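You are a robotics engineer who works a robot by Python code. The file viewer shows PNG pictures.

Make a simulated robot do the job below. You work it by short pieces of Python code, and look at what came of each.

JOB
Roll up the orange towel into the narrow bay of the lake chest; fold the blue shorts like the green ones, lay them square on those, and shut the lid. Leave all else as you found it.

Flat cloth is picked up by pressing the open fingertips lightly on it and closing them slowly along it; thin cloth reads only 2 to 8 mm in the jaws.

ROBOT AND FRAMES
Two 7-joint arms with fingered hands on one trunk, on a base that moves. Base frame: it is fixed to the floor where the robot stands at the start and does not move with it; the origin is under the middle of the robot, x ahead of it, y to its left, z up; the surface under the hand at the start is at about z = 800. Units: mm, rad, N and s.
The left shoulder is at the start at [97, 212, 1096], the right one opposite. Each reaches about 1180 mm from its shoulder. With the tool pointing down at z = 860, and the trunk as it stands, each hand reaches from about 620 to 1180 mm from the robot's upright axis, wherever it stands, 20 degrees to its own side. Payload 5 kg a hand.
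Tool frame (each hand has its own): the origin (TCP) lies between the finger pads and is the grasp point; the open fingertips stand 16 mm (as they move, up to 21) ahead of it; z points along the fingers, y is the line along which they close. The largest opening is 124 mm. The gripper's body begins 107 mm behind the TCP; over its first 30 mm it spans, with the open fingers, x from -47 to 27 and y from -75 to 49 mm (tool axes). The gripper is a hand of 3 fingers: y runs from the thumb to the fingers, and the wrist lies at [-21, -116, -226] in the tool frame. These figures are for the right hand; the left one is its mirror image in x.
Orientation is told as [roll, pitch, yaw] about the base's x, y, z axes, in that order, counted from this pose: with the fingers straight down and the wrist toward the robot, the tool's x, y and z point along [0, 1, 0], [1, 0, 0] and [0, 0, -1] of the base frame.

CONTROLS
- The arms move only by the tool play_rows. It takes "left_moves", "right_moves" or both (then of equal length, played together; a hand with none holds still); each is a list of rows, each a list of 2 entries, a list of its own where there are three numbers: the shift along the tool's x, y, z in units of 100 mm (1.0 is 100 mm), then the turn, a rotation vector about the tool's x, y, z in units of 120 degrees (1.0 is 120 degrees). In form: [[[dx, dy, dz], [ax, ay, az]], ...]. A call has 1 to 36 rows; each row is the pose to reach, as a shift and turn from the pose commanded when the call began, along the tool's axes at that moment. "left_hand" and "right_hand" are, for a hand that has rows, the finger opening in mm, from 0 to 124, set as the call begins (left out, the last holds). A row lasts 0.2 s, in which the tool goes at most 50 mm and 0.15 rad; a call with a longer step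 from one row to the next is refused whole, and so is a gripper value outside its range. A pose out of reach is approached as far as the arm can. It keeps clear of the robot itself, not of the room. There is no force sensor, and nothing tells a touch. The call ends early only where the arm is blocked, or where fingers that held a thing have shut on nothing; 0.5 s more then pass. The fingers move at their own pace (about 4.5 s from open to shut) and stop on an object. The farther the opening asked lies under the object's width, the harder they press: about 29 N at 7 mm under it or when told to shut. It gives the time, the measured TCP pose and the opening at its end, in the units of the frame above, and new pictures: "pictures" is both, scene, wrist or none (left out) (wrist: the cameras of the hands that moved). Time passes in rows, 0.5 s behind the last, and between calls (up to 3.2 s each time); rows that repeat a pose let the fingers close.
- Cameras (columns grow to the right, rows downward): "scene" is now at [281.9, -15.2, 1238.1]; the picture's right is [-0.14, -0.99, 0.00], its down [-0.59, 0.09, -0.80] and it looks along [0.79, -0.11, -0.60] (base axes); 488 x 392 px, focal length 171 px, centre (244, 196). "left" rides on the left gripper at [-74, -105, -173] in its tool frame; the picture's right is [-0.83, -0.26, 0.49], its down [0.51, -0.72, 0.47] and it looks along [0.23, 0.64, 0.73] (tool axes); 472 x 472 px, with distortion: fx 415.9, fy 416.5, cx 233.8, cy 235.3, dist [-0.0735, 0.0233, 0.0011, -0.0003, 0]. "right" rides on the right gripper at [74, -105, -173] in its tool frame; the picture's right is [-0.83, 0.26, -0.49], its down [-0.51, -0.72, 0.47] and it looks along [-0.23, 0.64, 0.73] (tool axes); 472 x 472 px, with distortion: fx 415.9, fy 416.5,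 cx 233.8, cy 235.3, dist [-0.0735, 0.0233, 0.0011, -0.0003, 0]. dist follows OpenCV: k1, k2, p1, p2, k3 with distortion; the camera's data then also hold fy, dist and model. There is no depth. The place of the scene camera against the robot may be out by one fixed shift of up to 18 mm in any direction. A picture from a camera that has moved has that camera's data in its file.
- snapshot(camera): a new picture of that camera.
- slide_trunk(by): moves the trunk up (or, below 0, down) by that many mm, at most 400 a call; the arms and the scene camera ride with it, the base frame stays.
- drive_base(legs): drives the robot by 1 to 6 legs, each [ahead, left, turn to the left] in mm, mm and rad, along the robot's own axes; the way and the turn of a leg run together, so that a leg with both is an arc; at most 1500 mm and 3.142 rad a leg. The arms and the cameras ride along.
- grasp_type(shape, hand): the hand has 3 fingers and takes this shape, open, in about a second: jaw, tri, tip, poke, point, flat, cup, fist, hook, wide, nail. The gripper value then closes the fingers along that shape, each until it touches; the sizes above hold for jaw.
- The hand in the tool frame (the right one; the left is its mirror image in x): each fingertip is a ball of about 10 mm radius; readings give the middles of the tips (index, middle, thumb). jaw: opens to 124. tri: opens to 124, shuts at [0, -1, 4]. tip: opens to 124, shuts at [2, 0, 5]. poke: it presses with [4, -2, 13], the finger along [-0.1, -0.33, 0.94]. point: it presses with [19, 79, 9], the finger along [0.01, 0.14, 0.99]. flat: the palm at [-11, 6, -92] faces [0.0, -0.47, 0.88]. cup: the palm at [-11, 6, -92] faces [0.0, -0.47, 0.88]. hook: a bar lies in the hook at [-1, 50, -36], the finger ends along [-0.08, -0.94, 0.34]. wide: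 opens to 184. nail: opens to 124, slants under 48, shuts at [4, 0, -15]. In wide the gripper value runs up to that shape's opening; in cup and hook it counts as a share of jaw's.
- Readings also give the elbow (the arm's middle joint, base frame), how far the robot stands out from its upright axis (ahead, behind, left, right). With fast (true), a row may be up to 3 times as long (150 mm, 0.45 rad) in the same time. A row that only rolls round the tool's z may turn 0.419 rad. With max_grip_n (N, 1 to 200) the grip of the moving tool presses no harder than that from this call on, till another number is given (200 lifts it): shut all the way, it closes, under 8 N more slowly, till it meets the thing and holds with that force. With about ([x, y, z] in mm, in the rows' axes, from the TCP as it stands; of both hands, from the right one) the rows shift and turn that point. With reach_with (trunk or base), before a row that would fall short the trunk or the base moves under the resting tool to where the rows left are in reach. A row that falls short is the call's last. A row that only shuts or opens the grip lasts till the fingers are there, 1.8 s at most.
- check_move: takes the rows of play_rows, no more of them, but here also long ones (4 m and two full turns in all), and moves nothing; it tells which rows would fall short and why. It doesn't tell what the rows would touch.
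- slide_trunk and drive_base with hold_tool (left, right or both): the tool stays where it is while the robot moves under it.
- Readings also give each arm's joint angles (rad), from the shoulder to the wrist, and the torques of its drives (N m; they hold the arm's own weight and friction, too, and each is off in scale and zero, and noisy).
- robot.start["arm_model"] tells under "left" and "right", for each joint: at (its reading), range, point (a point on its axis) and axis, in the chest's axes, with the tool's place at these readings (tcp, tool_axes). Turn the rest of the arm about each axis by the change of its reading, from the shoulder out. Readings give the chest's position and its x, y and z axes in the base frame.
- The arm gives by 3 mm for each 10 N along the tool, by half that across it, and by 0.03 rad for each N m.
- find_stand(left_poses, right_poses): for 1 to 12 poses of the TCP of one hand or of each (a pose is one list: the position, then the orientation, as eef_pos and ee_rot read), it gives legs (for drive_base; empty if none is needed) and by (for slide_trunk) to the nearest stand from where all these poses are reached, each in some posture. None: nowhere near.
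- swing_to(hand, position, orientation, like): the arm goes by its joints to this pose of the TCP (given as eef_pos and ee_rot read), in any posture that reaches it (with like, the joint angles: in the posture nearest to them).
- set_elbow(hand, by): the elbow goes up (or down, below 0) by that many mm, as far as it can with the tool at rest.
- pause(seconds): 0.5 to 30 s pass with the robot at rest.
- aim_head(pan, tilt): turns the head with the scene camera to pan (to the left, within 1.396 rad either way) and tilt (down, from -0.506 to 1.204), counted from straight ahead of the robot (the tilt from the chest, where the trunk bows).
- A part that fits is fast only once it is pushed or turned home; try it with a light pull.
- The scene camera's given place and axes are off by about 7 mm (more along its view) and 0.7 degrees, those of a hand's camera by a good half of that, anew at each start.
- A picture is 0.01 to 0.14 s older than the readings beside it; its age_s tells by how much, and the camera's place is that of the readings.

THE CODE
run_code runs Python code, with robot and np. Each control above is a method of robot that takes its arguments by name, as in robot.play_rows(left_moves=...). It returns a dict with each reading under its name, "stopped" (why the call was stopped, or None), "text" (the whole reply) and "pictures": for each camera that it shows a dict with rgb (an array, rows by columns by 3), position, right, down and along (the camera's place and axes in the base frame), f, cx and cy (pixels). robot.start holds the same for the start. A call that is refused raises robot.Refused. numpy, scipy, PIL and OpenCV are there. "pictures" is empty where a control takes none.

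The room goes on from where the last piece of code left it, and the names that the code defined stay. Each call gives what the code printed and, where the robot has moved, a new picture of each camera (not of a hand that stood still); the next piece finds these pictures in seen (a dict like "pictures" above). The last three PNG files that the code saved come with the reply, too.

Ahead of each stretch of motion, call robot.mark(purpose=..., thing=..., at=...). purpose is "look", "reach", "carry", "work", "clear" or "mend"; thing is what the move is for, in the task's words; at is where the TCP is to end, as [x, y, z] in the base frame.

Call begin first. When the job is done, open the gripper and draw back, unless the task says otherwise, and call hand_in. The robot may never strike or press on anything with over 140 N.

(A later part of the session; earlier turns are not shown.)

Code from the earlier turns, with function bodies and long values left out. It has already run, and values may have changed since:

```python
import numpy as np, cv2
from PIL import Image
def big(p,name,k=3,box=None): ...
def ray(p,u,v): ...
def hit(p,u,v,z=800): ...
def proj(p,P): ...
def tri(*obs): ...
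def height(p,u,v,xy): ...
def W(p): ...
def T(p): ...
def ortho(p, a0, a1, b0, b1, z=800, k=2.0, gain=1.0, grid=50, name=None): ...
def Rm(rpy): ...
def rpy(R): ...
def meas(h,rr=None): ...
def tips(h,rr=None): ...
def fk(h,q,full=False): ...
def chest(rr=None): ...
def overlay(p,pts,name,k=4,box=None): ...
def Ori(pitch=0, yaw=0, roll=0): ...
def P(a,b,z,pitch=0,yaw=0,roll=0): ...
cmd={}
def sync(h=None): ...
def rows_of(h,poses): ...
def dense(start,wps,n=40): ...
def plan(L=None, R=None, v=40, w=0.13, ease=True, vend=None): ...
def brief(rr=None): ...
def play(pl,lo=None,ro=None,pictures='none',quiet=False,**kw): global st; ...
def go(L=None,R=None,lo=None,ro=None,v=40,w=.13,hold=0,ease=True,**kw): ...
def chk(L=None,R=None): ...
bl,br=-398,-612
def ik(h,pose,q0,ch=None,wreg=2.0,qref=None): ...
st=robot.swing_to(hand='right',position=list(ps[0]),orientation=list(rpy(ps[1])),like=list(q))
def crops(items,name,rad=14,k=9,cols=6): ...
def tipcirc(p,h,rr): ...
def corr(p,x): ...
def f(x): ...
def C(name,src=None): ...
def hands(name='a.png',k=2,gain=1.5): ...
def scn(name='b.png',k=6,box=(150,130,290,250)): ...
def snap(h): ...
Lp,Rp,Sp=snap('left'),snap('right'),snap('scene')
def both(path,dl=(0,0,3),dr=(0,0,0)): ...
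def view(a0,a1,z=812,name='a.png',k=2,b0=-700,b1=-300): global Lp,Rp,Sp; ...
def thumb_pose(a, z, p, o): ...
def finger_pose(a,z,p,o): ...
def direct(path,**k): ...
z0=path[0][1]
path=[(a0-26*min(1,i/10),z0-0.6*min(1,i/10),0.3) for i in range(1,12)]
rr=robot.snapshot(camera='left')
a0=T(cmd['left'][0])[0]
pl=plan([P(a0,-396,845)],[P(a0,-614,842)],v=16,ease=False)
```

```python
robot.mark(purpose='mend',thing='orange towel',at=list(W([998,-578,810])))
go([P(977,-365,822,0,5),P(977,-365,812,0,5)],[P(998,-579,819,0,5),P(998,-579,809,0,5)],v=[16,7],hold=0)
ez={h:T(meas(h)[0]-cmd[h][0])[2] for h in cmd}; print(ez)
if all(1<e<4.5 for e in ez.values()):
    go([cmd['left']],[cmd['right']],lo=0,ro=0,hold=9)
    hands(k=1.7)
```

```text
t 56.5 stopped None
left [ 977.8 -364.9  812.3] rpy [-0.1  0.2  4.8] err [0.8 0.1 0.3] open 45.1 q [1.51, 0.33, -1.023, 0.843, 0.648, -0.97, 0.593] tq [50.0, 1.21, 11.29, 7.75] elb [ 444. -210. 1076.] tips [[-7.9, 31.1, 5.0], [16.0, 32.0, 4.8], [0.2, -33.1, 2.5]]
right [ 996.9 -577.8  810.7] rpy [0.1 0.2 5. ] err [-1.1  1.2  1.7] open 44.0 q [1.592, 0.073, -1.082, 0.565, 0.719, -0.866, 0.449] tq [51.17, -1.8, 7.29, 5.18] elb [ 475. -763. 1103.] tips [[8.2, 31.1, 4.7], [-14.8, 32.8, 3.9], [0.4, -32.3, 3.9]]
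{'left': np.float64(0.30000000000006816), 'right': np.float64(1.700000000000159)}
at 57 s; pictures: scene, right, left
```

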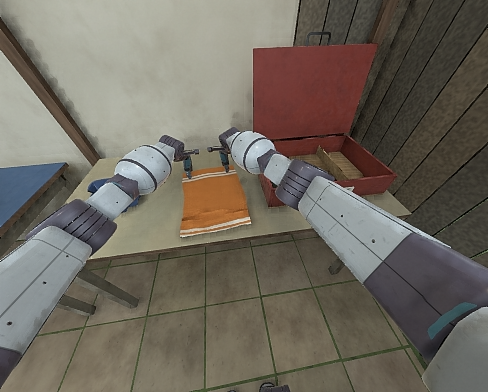

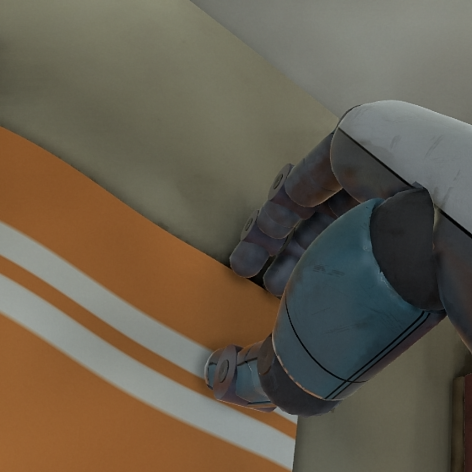

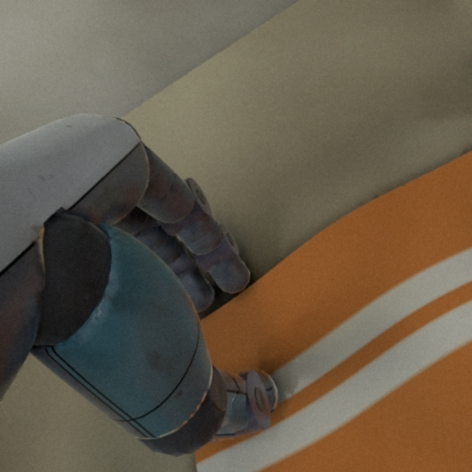

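```python
go([P(977,-365,810,0,5)],[cmd['right']],lo=0,ro=0,hold=10)
hands(k=1.7)
yy=chk([P(990,-368,900,-10,3),P(1060,-378,1120,-45),P(1130,-383,1335,-70),P(860,-383,1075,-35),P(600,-383,840,0)],[P(1005,-582,900,-10,3),P(1060,-592,1120,-45),P(1130,-597,1335,-70),P(860,-597,1075,-35),P(600,-597,840,0)])
```

```text
t 59.2 stopped None
left [ 977.4 -365.4  812.9] rpy [-0.1  0.1  4.8] err [ 0.4 -0.4  2.9] open 0.0 q [1.508, 0.328, -1.023, 0.841, 0.649, -0.969, 0.593] tq [46.61, 1.95, 9.87, 6.24] elb [ 444. -210. 1076.] tips [[-8.6, 7.3, 5.0], [16.0, 2.9, 5.4], [-1.1, -14.5, 3.7]]
right [ 997.1 -577.7  811.7] rpy [0.1 0.  5. ] err [-0.9  1.3  2.7] open 0.0 q [1.592, 0.075, -1.082, 0.569, 0.717, -0.864, 0.452] tq [49.84, -1.6, 7.32, 6.12] elb [ 474. -763. 1103.] tips [[8.9, 5.7, 4.9], [-15.2, 4.0, 4.5], [0.0, -14.2, 4.0]]
every row is in reach
left fingertips at the last pose, as now bent (base frame): [[555.0, -461.0, 835.0], [553.0, -443.0, 835.0], [535.0, -454.0, 837.0]]
right fingertips at the last pose, as now bent (base frame): [[528.0, -657.0, 834.0], [523.0, -681.0, 836.0], [509.0, -665.0, 837.0]]
at 59 s; pictures: scene, right, left, a.png
```

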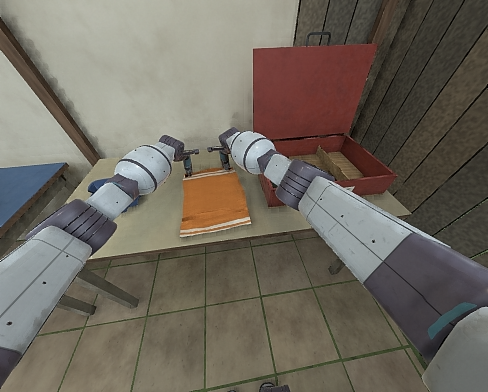

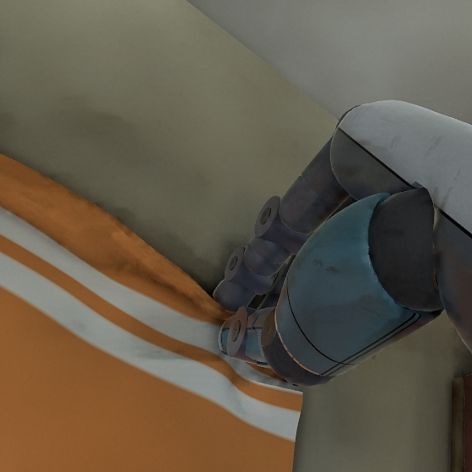

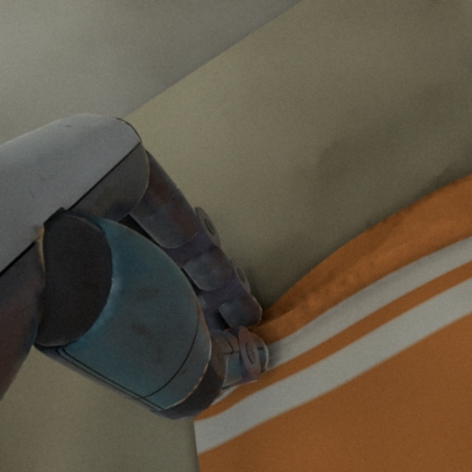

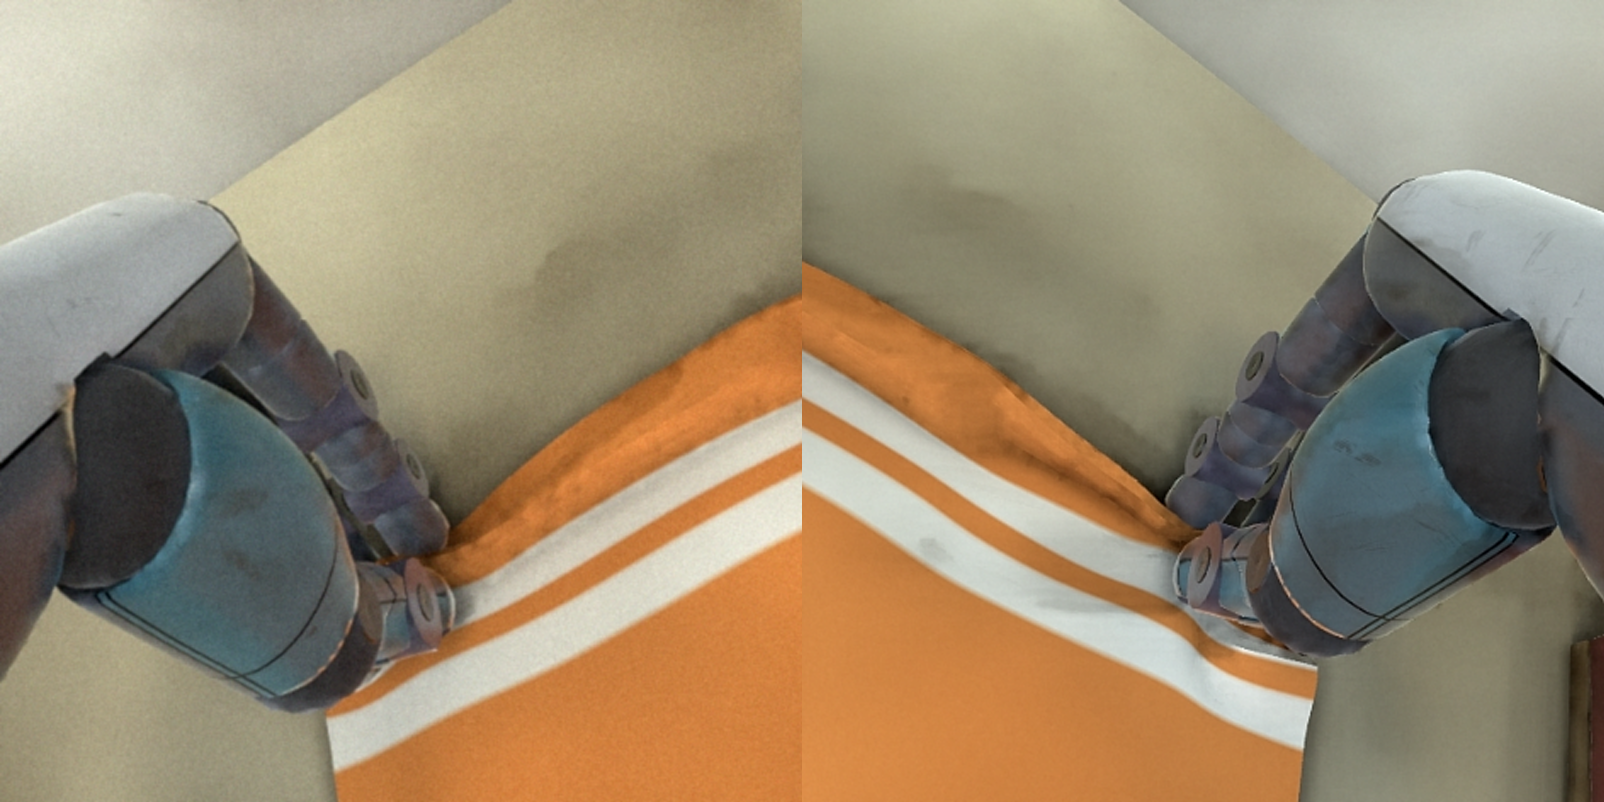

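```python
robot.mark(purpose='mend',thing='orange towel',at=list(W([1125,-598,1335])))
go([P(985,-366,880,-8,3),P(1050,-376,1120,-40),P(1125,-382,1337,-60)],[P(1002,-582,877,-8,3),P(1052,-592,1118,-40),P(1125,-598,1335,-60)],v=[25,42,42],hold=2)
_=scn(k=4,box=(120,20,330,250))
```

```text
t 63.3 stopped None
left [1126.1 -381.4 1336.9] rpy [ -0.2 -59.9  -0.1] err [ 1.1  0.6 -0.1] open 0.0 q [1.785, 0.323, -0.848, 0.951, -0.079, -0.494, 0.963] tq [54.99, 2.13, 13.82, 7.67] elb [ 483. -209. 1202.] tips [[-5.9, 8.7, 5.5], [14.2, 4.4, 5.8], [-0.8, -11.8, 2.5]]
right [1125.4 -594.7 1334.8] rpy [ -0.3 -59.9   0.7] err [ 0.4  3.3 -0.2] open 0.0 q [1.843, 0.195, -0.983, 0.895, -0.206, -0.59, 1.161] tq [57.48, 2.29, 13.26, 4.85] elb [ 500. -823. 1223.] tips [[8.1, 5.2, 4.7], [-17.2, 2.1, 4.2], [-1.6, -11.5, 3.6]]
at 63 s; pictures: scene, right, left, b.png
```

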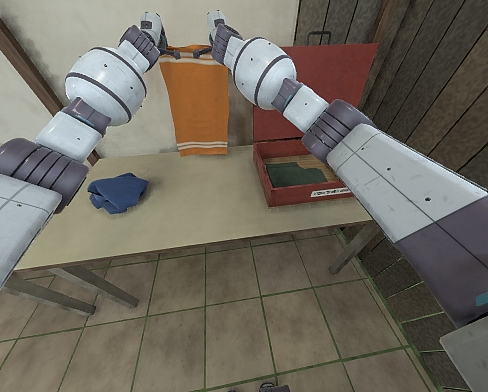

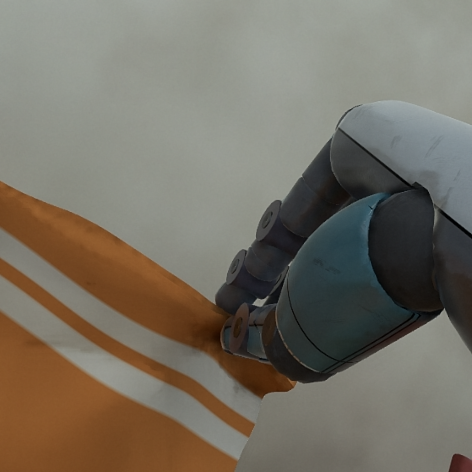

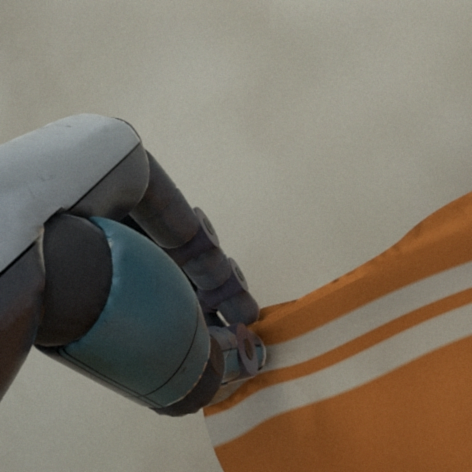

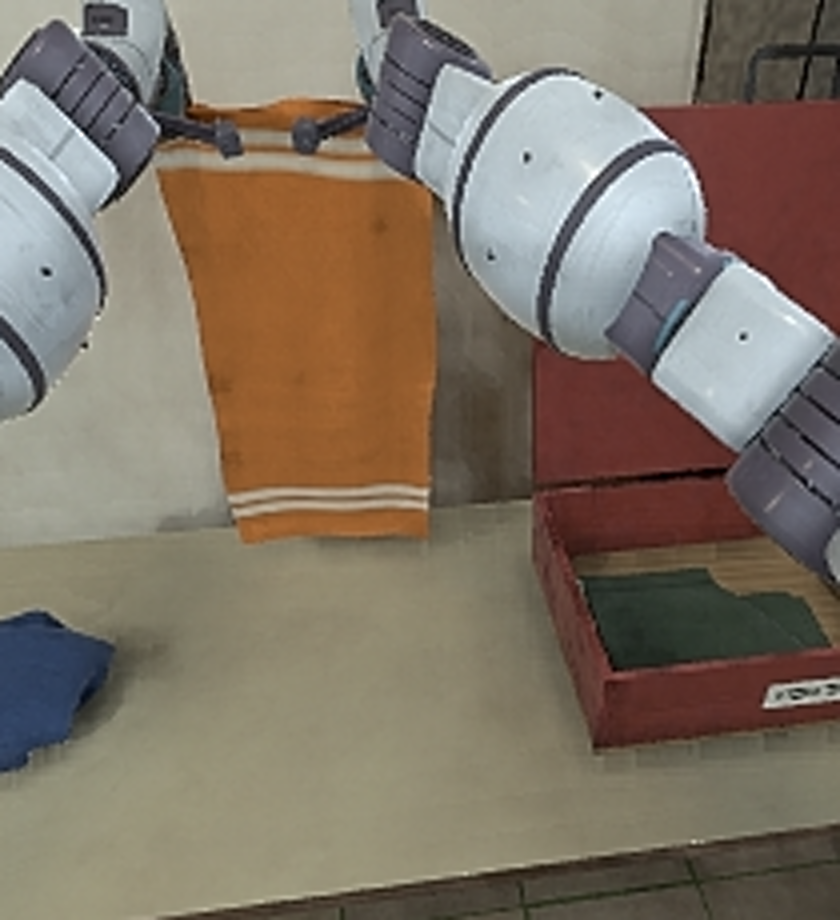

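```python
bl,br=-383,-597
robot.mark(purpose='mend',thing='orange towel',at=list(W([596,br,838])))
go(*both([(1085,1300,-56),(860,1085,-32),(640,872,-4),(596,838,8)],dl=(0,0,2)),v=[35,42,42,20],hold=0)
view(540,1150,z=804,name='c.png',k=1.6,b0=-690,b1=-290);hands(k=1.7)
```

```text
t 68.0 stopped None
left [ 597.8 -382.8  839.4] rpy [-0.3  7.6  0.2] err [ 1.8  0.2 -0.6] open 0.0 q [1.162, 0.855, -1.021, 2.091, 0.621, -1.443, 1.052] tq [31.05, 13.74, 17.25, 6.65] elb [ 266.    5. 1037.] tips [[-6.9, 7.6, 5.2], [14.1, 2.8, 5.8], [-0.4, -14.3, 3.7]]
right [ 596.8 -597.2  837.7] rpy [0.1 7.8 0.1] err [ 0.8 -0.2 -0.3] open 0.0 q [1.225, 0.632, -1.115, 2.044, 0.536, -1.583, 1.155] tq [35.67, 7.76, 15.28, 6.56] elb [  330. -1016.  1003.] tips [[8.0, 5.6, 5.1], [-17.2, 2.1, 4.2], [-1.9, -10.4, 2.8]]
at 68 s; pictures: scene, right, left, c.png, a.png
```

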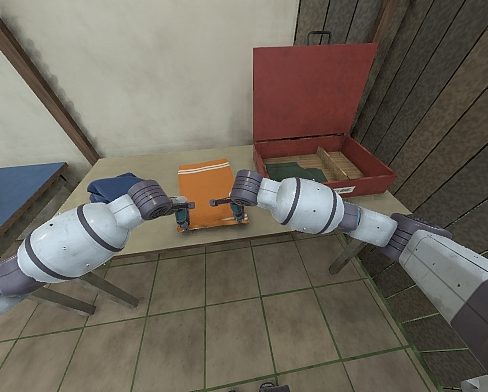

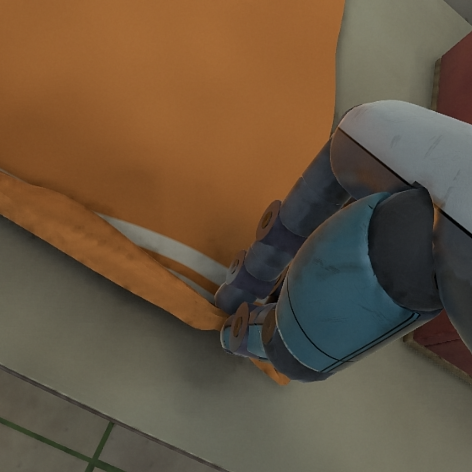

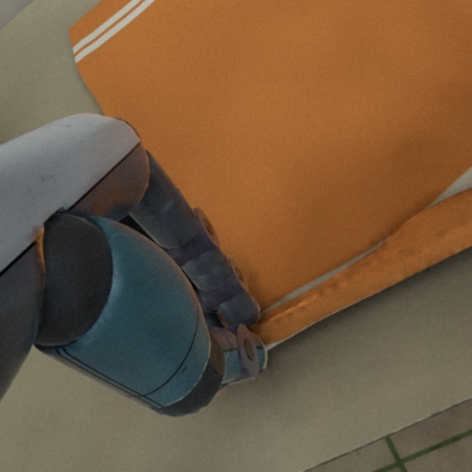

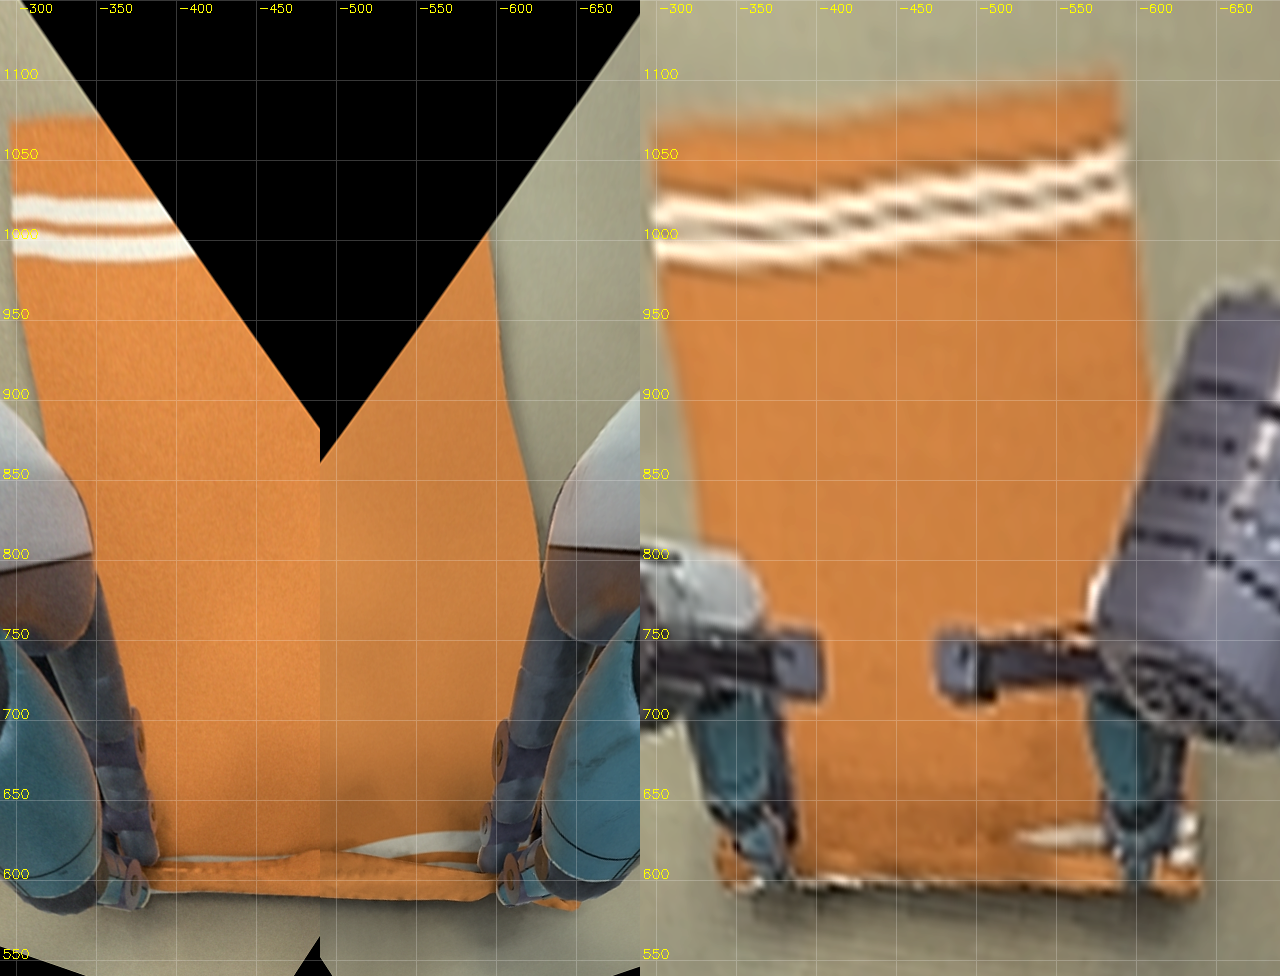

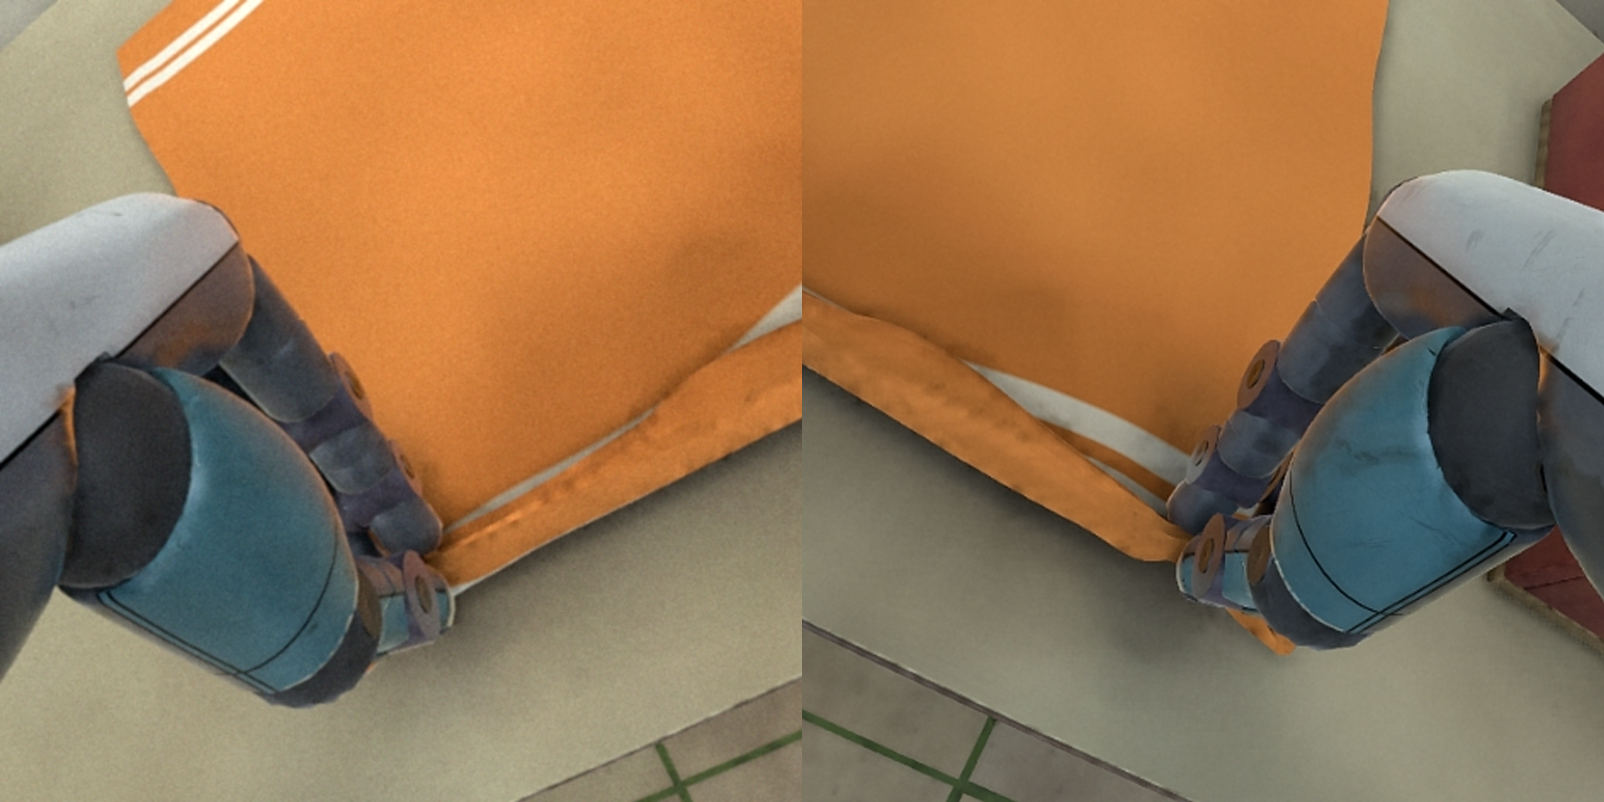

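```python
def zoom2(name='a.png',gain=1.7,k=3.2,boxL=(190,170,440,400),boxR=(50,170,300,400)):
    ims=[]
    for p,b in ((Lp,boxL),(Rp,boxR)):
        im=np.clip(p['rgb'][b[1]:b[3],b[0]:b[2]]*gain,0,255).astype('u1'); ims.append(cv2.resize(im,None,fx=k,fy=k,interpolation=cv2.INTER_CUBIC))
    Image.fromarray(np.hstack(ims)).save(name)
zoom2(gain=1.4)
big(np.clip(Sp['rgb']*1.3,0,255).astype('u1'),'b.png',14,(165,195,260,245))
```

```text
at 68 s; pictures: a.png, b.png
```

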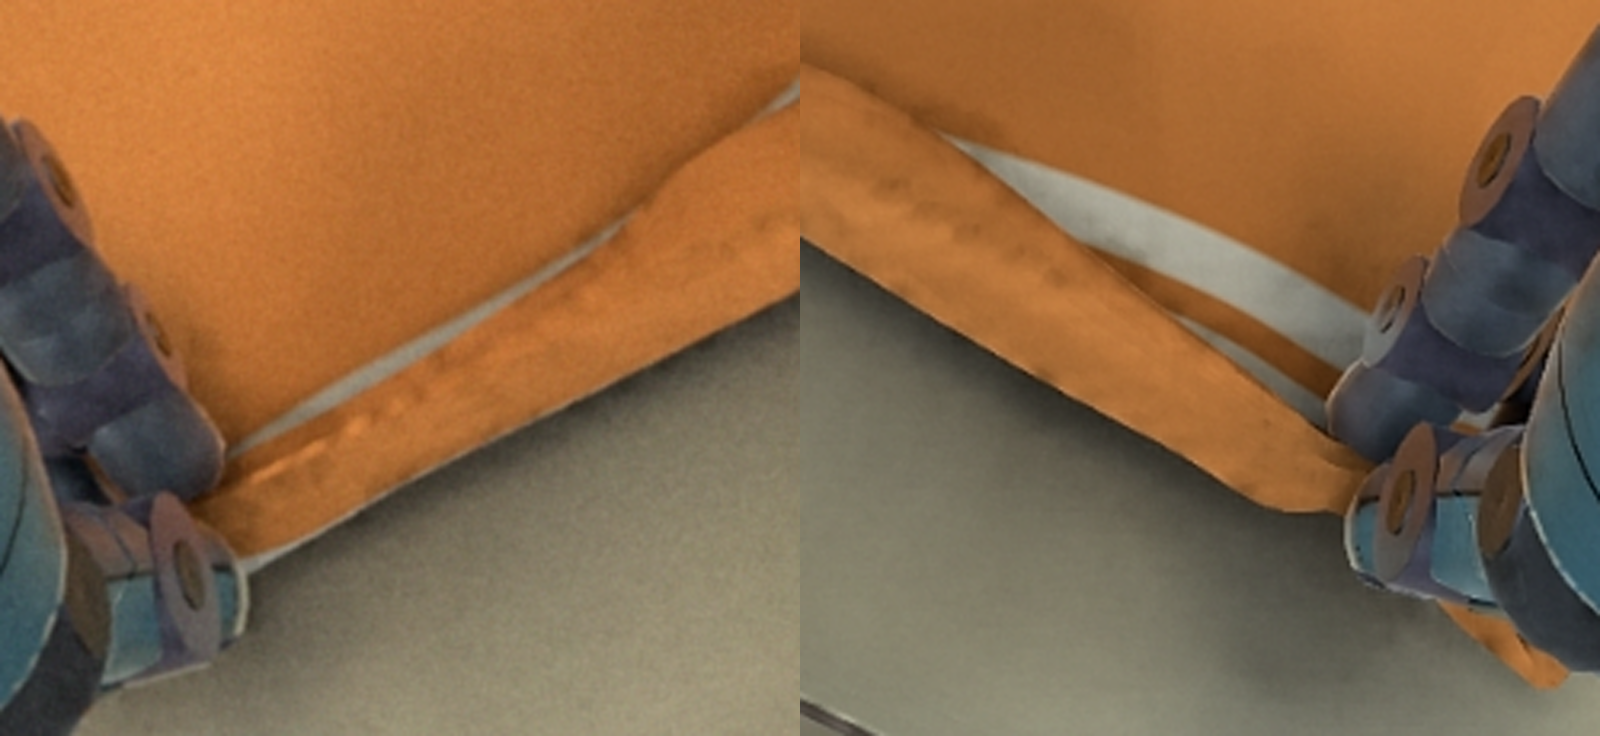

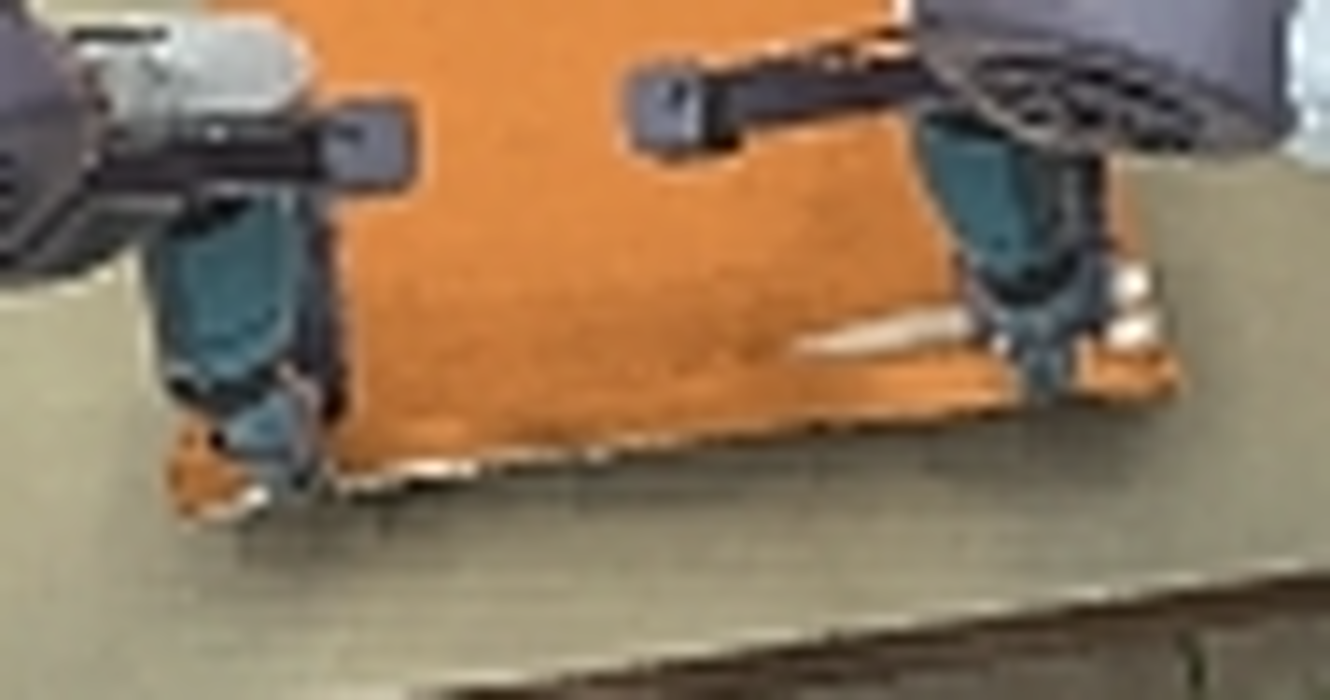

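```python
YW=5.0
def lr(path,aL,aR,bL,bR,yaw=None,dz=3):
    # path in (forward, z, pitch) along the rolling direction from each hand's own origin
    yaw=YW if yaw is None else yaw
    c,sn=np.cos(np.radians(yaw)),np.sin(np.radians(yaw))
    return [P(aL+x*c,bL+x*sn,z+dz,p,yaw) for x,z,p in path],[P(aR+x*c,bR+x*sn,z,p,yaw) for x,z,p in path]
def flip_release(aL,aR,bL,bR,z=827,o1=26,o2=40,end=((33,21,40),(20,48,15)),yaw=None):
    pl=plan(*lr([(3,z+4,48),(7,z+8,46)],aL,aR,bL,bR,yaw),v=2.5,ease=False); play(pl,lo=o1,ro=o1,quiet=True)
    go(*lr([(x,z+dz,p) for x,dz,p in end],aL,aR,bL,bR,yaw),v=15,w=.12,lo=o2,ro=o2)
robot.mark(purpose='work',thing='orange towel',at=list(W([636,-594,826])))
go([P(596,-382,843,28,2),P(600,-382,836,44,4),P(607,-381,827,50,5)],[P(607,-596,843,28,2),P(622,-595,838,44,4),P(636,-594,825,50,5)],v=12,w=.11,quiet=True)
flip_release(607,636,-381,-594,z=825)
view(540,740,z=812,name='c.png',k=2,b0=-690,b1=-290);hands(k=1.7)
```

```text
t 73.8 stopped None
left [ 627.7 -379.2  875.6] rpy [-0.  15.   4.8] err [ 0.7  0.1 -0.4] open 40.0 q [1.265, 0.792, -0.99, 1.974, 0.789, -1.578, 1.035] tq [34.99, 8.07, 16.91, 6.26] elb [ 305.  -17. 1051.] tips [[-8.1, 30.2, 5.1], [15.1, 30.0, 4.3], [0.4, -31.6, 2.7]]
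right [ 655.4 -592.2  872.3] rpy [-0.2 15.   5.2] err [-0.5  0.1 -0.7] open 38.9 q [1.396, 0.579, -1.14, 1.841, 0.787, -1.557, 0.988] tq [41.09, 3.07, 17.37, 5.25] elb [ 382. -994. 1052.] tips [[7.9, 28.9, 5.5], [-16.0, 30.2, 4.5], [-0.1, -31.6, 4.1]]
at 74 s; pictures: scene, right, left, c.png, a.png
```

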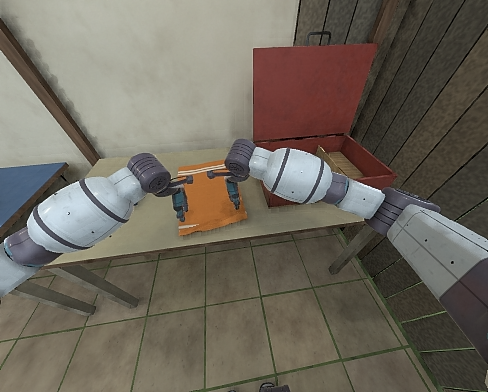

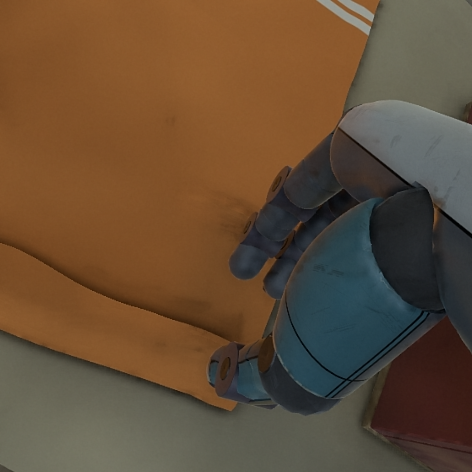

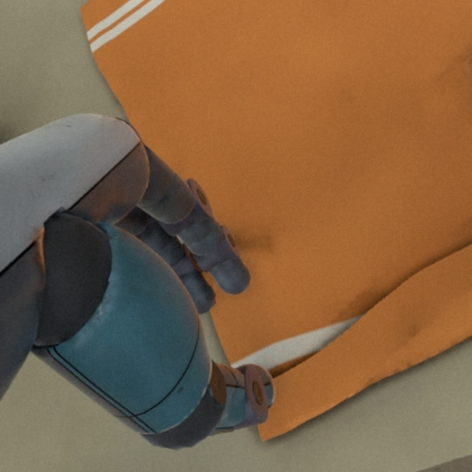

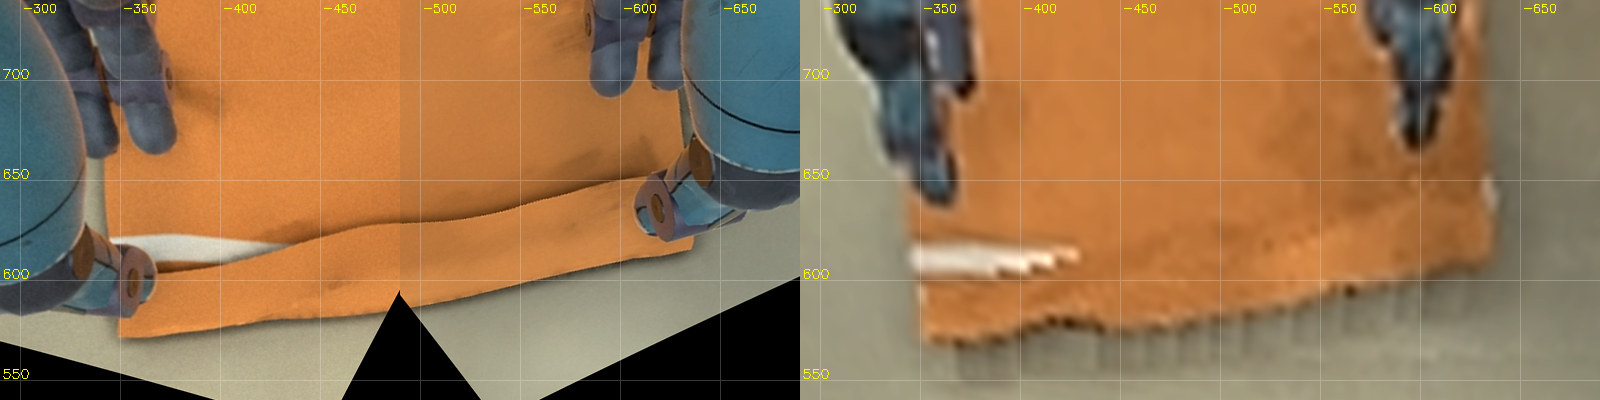

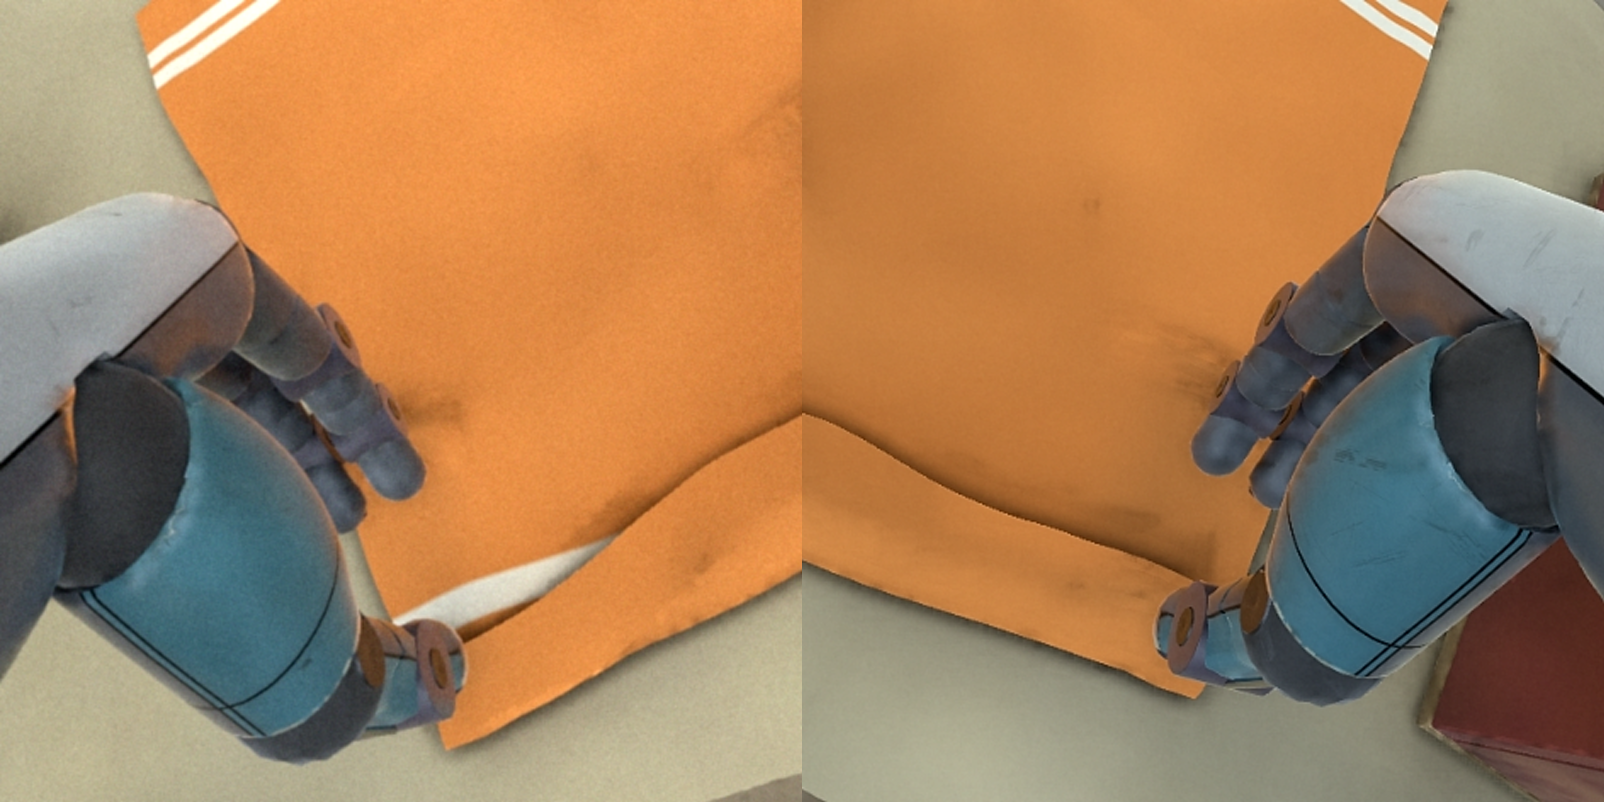

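```python
YW=7.0
def grab(aL,aR,bL,bR,oL,oR,z=810,p=-7,close=0,hold=7,pre=((0,835,-3),),**kw):
    robot.mark(purpose='reach',thing='orange towel',at=list(W([aR,bR,z])))
    go(*lr(list(pre)+[(0,z+10,p),(0,z,p)],aL,aR,bL,bR),lo=oL,ro=oR,v=[25]*len(pre)+[16,8],w=.12,hold=0)
    robot.mark(purpose='work',thing='orange towel',at=list(W([aR,bR,z])))
    go([cmd['left']],[cmd['right']],lo=close,ro=close,hold=hold,**kw)
grab(580,621,-387,-597,26,34,hold=6)
view(540,740,z=812,name='c.png',k=2,b0=-690,b1=-290);zoom2(gain=1.4,boxL=(190,220,440,450),boxR=(50,220,300,450))
```

```text
t 75.5 stopped None
left [ 580.4 -386.8  815.3] rpy [-0.1 -7.2  6.9] err [0.4 0.2 2.3] open 25.1 q [1.049, 0.874, -1.108, 2.196, 0.195, -1.417, 1.314] tq [23.94, 10.99, 11.7, 7.22] elb [ 232.   11. 1016.] tips [[-8.7, 22.2, 5.2], [14.3, 21.2, 4.4], [-0.1, -21.4, 3.6]]
right [ 619.6 -596.9  812.6] rpy [ 0.1 -6.8  7.2] err [-1.4  0.1  2.6] open 34.3 q [1.194, 0.702, -1.227, 2.059, 0.265, -1.314, 1.166] tq [30.08, 6.82, 12.24, 5.87] elb [  306. -1042.  1007.] tips [[8.2, 27.0, 5.3], [-16.0, 27.0, 4.8], [0.1, -26.7, 3.1]]
t 79.0 stopped None
left [ 580.9 -387.6  815.7] rpy [-0.1 -7.3  6.9] err [ 0.9 -0.6  2.7] open 0.0 q [1.049, 0.874, -1.108, 2.197, 0.194, -1.415, 1.314] tq [23.62, 12.89, 11.7, 6.71] elb [ 233.   11. 1016.] tips [[-9.5, 0.7, 4.4], [15.8, 6.5, 4.3], [1.9, -9.2, 3.5]]
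right [ 620.3 -595.9  812.9] rpy [ 0.1 -7.1  7.3] err [-0.7  1.1  2.9] open 0.0 q [1.194, 0.7, -1.227, 2.061, 0.26, -1.312, 1.168] tq [29.32, 8.83, 12.59, 5.28] elb [  306. -1042.  1006.] tips [[6.7, 9.3, 6.0], [-15.5, 6.6, 4.8], [0.8, -12.5, 4.8]]
at 79 s; pictures: scene, right, left, c.png, a.png
```

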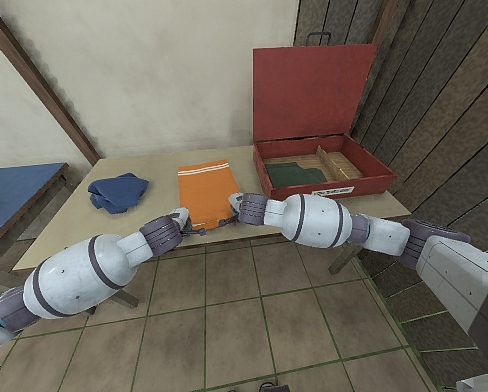

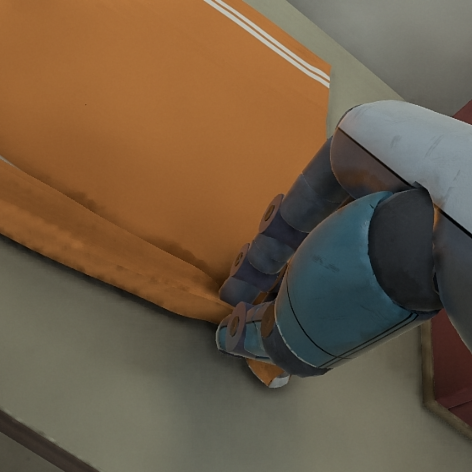

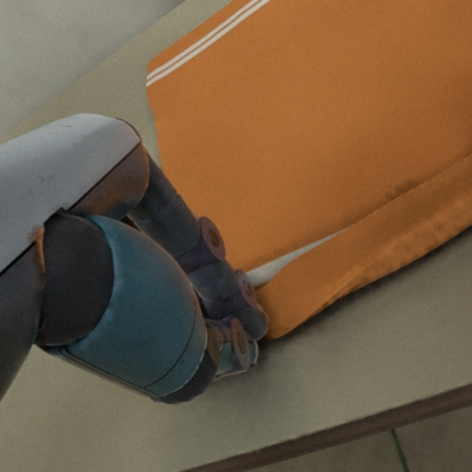

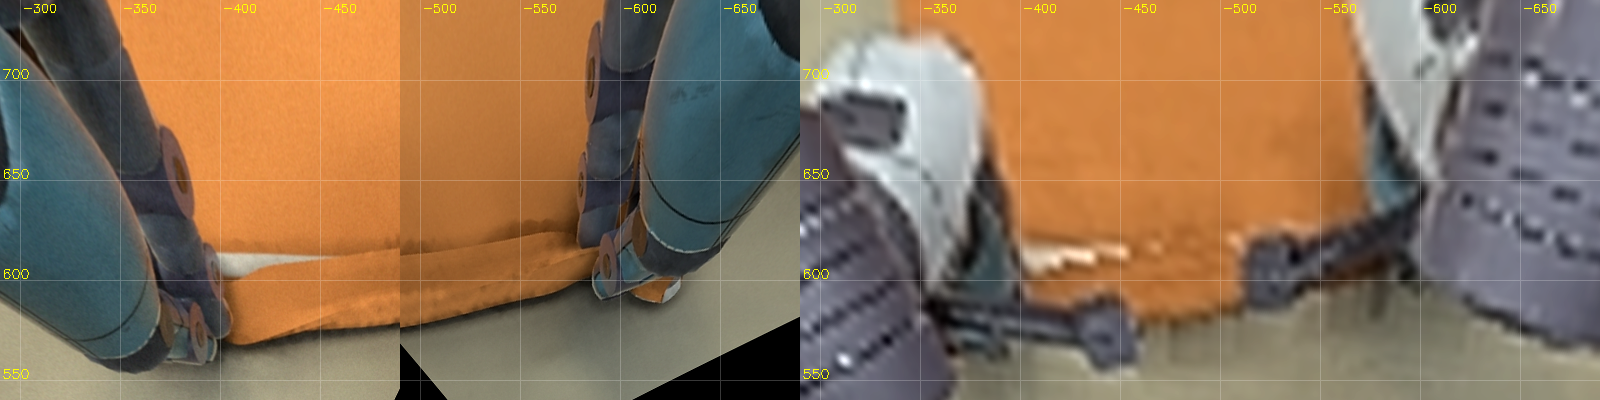

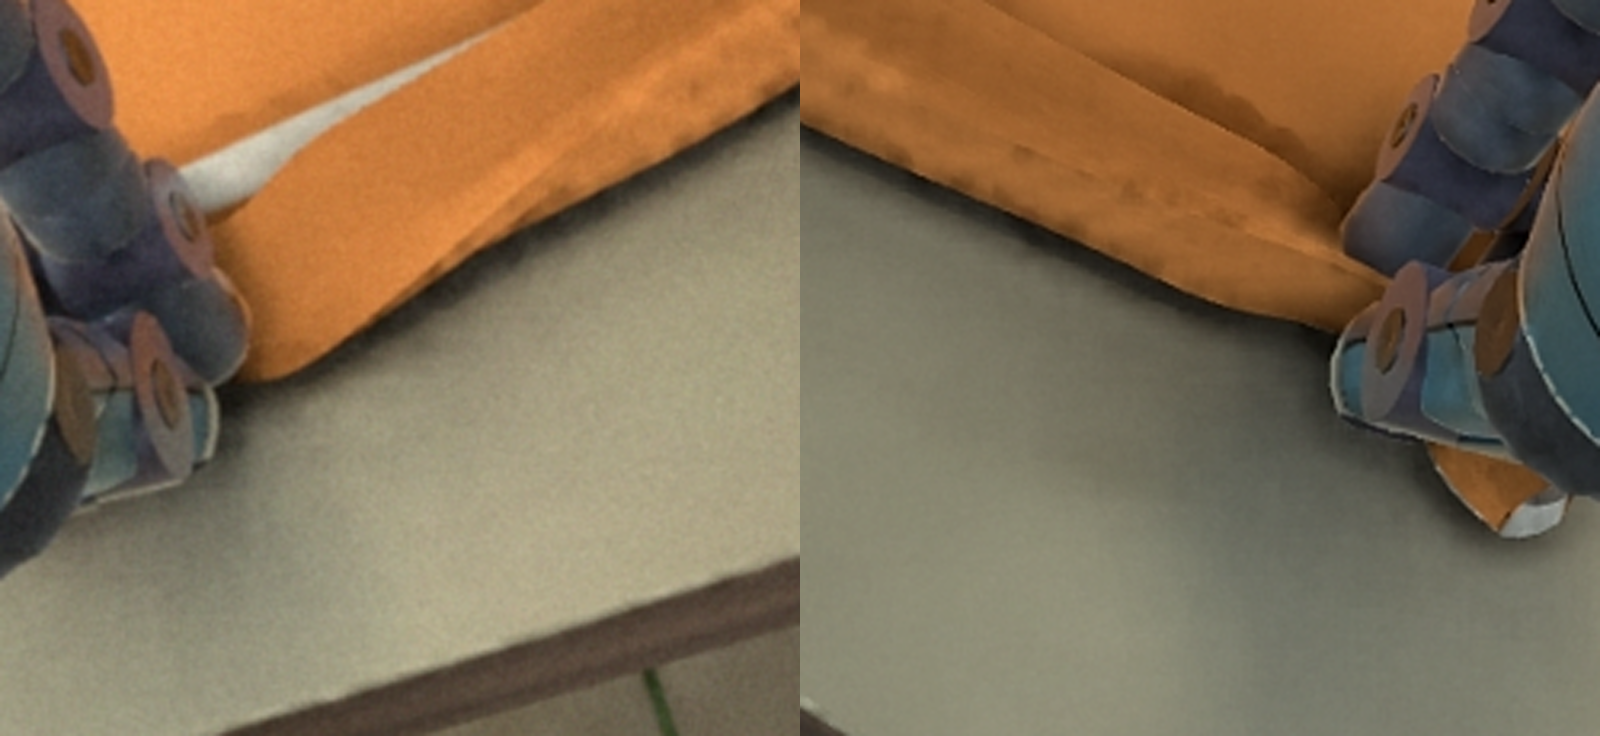

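```python
robot.mark(purpose='mend',thing='orange towel',at=list(W([587,-385,812])))
go([P(580,-387,830,-5,7),P(587,-385,832,-3,7)],lo=42,v=8,hold=5,quiet=True)
view(540,740,z=808,name='b.png',k=2,b0=-690,b1=-290)
go([P(587,-385,822,-3,7),P(587,-385,811,-3,7)],v=8)
go([cmd['left']],lo=0,hold=8)
view(540,740,z=812,name='c.png',k=2,b0=-690,b1=-290);zoom2(gain=1.4,boxL=(190,220,440,450),boxR=(50,220,300,450))
```

```text
t 82.2 stopped None
left [ 587.7 -385.1  814. ] rpy [-0.1 -2.8  6.8] err [ 0.7 -0.1  3. ] open 44.0 q [1.08, 0.866, -1.093, 2.157, 0.309, -1.422, 1.271] tq [23.12, 10.54, 12.49, 6.75] elb [ 243.    8. 1020.] tips [[-9.7, 30.7, 4.6], [15.8, 30.8, 5.1], [0.5, -31.4, 3.6]]
right [ 620.3 -596.2  813.1] rpy [-0.  -7.2  7.3] err [-0.7  0.8  3.1] open 0.0 q [1.194, 0.702, -1.227, 2.061, 0.26, -1.312, 1.166] tq [28.49, 7.8, 12.76, 5.56] elb [  306. -1042.  1006.] tips [[7.1, 7.8, 5.9], [-15.5, 6.6, 4.8], [0.5, -11.5, 4.9]]
t 86.4 stopped None
left [ 587.8 -386.3  814.4] rpy [-0.2 -3.   6.8] err [ 0.8 -1.3  3.4] open 0.0 q [1.08, 0.866, -1.094, 2.159, 0.307, -1.421, 1.272] tq [23.51, 12.66, 11.79, 5.7] elb [ 244.    7. 1020.] tips [[-4.5, 8.0, 5.0], [16.3, 4.8, 5.0], [0.2, -14.1, 4.7]]
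right [ 620.4 -596.1  813. ] rpy [ 0.1 -7.2  7.3] err [-0.6  0.9  3. ] open 0.0 q [1.194, 0.702, -1.227, 2.061, 0.26, -1.312, 1.166] tq [29.05, 8.17, 12.13, 5.35] elb [  306. -1042.  1006.] tips [[7.1, 7.8, 5.9], [-15.5, 6.6, 4.8], [0.5, -11.5, 4.9]]
at 86 s; pictures: scene, left, b.png, c.png, a.png
```

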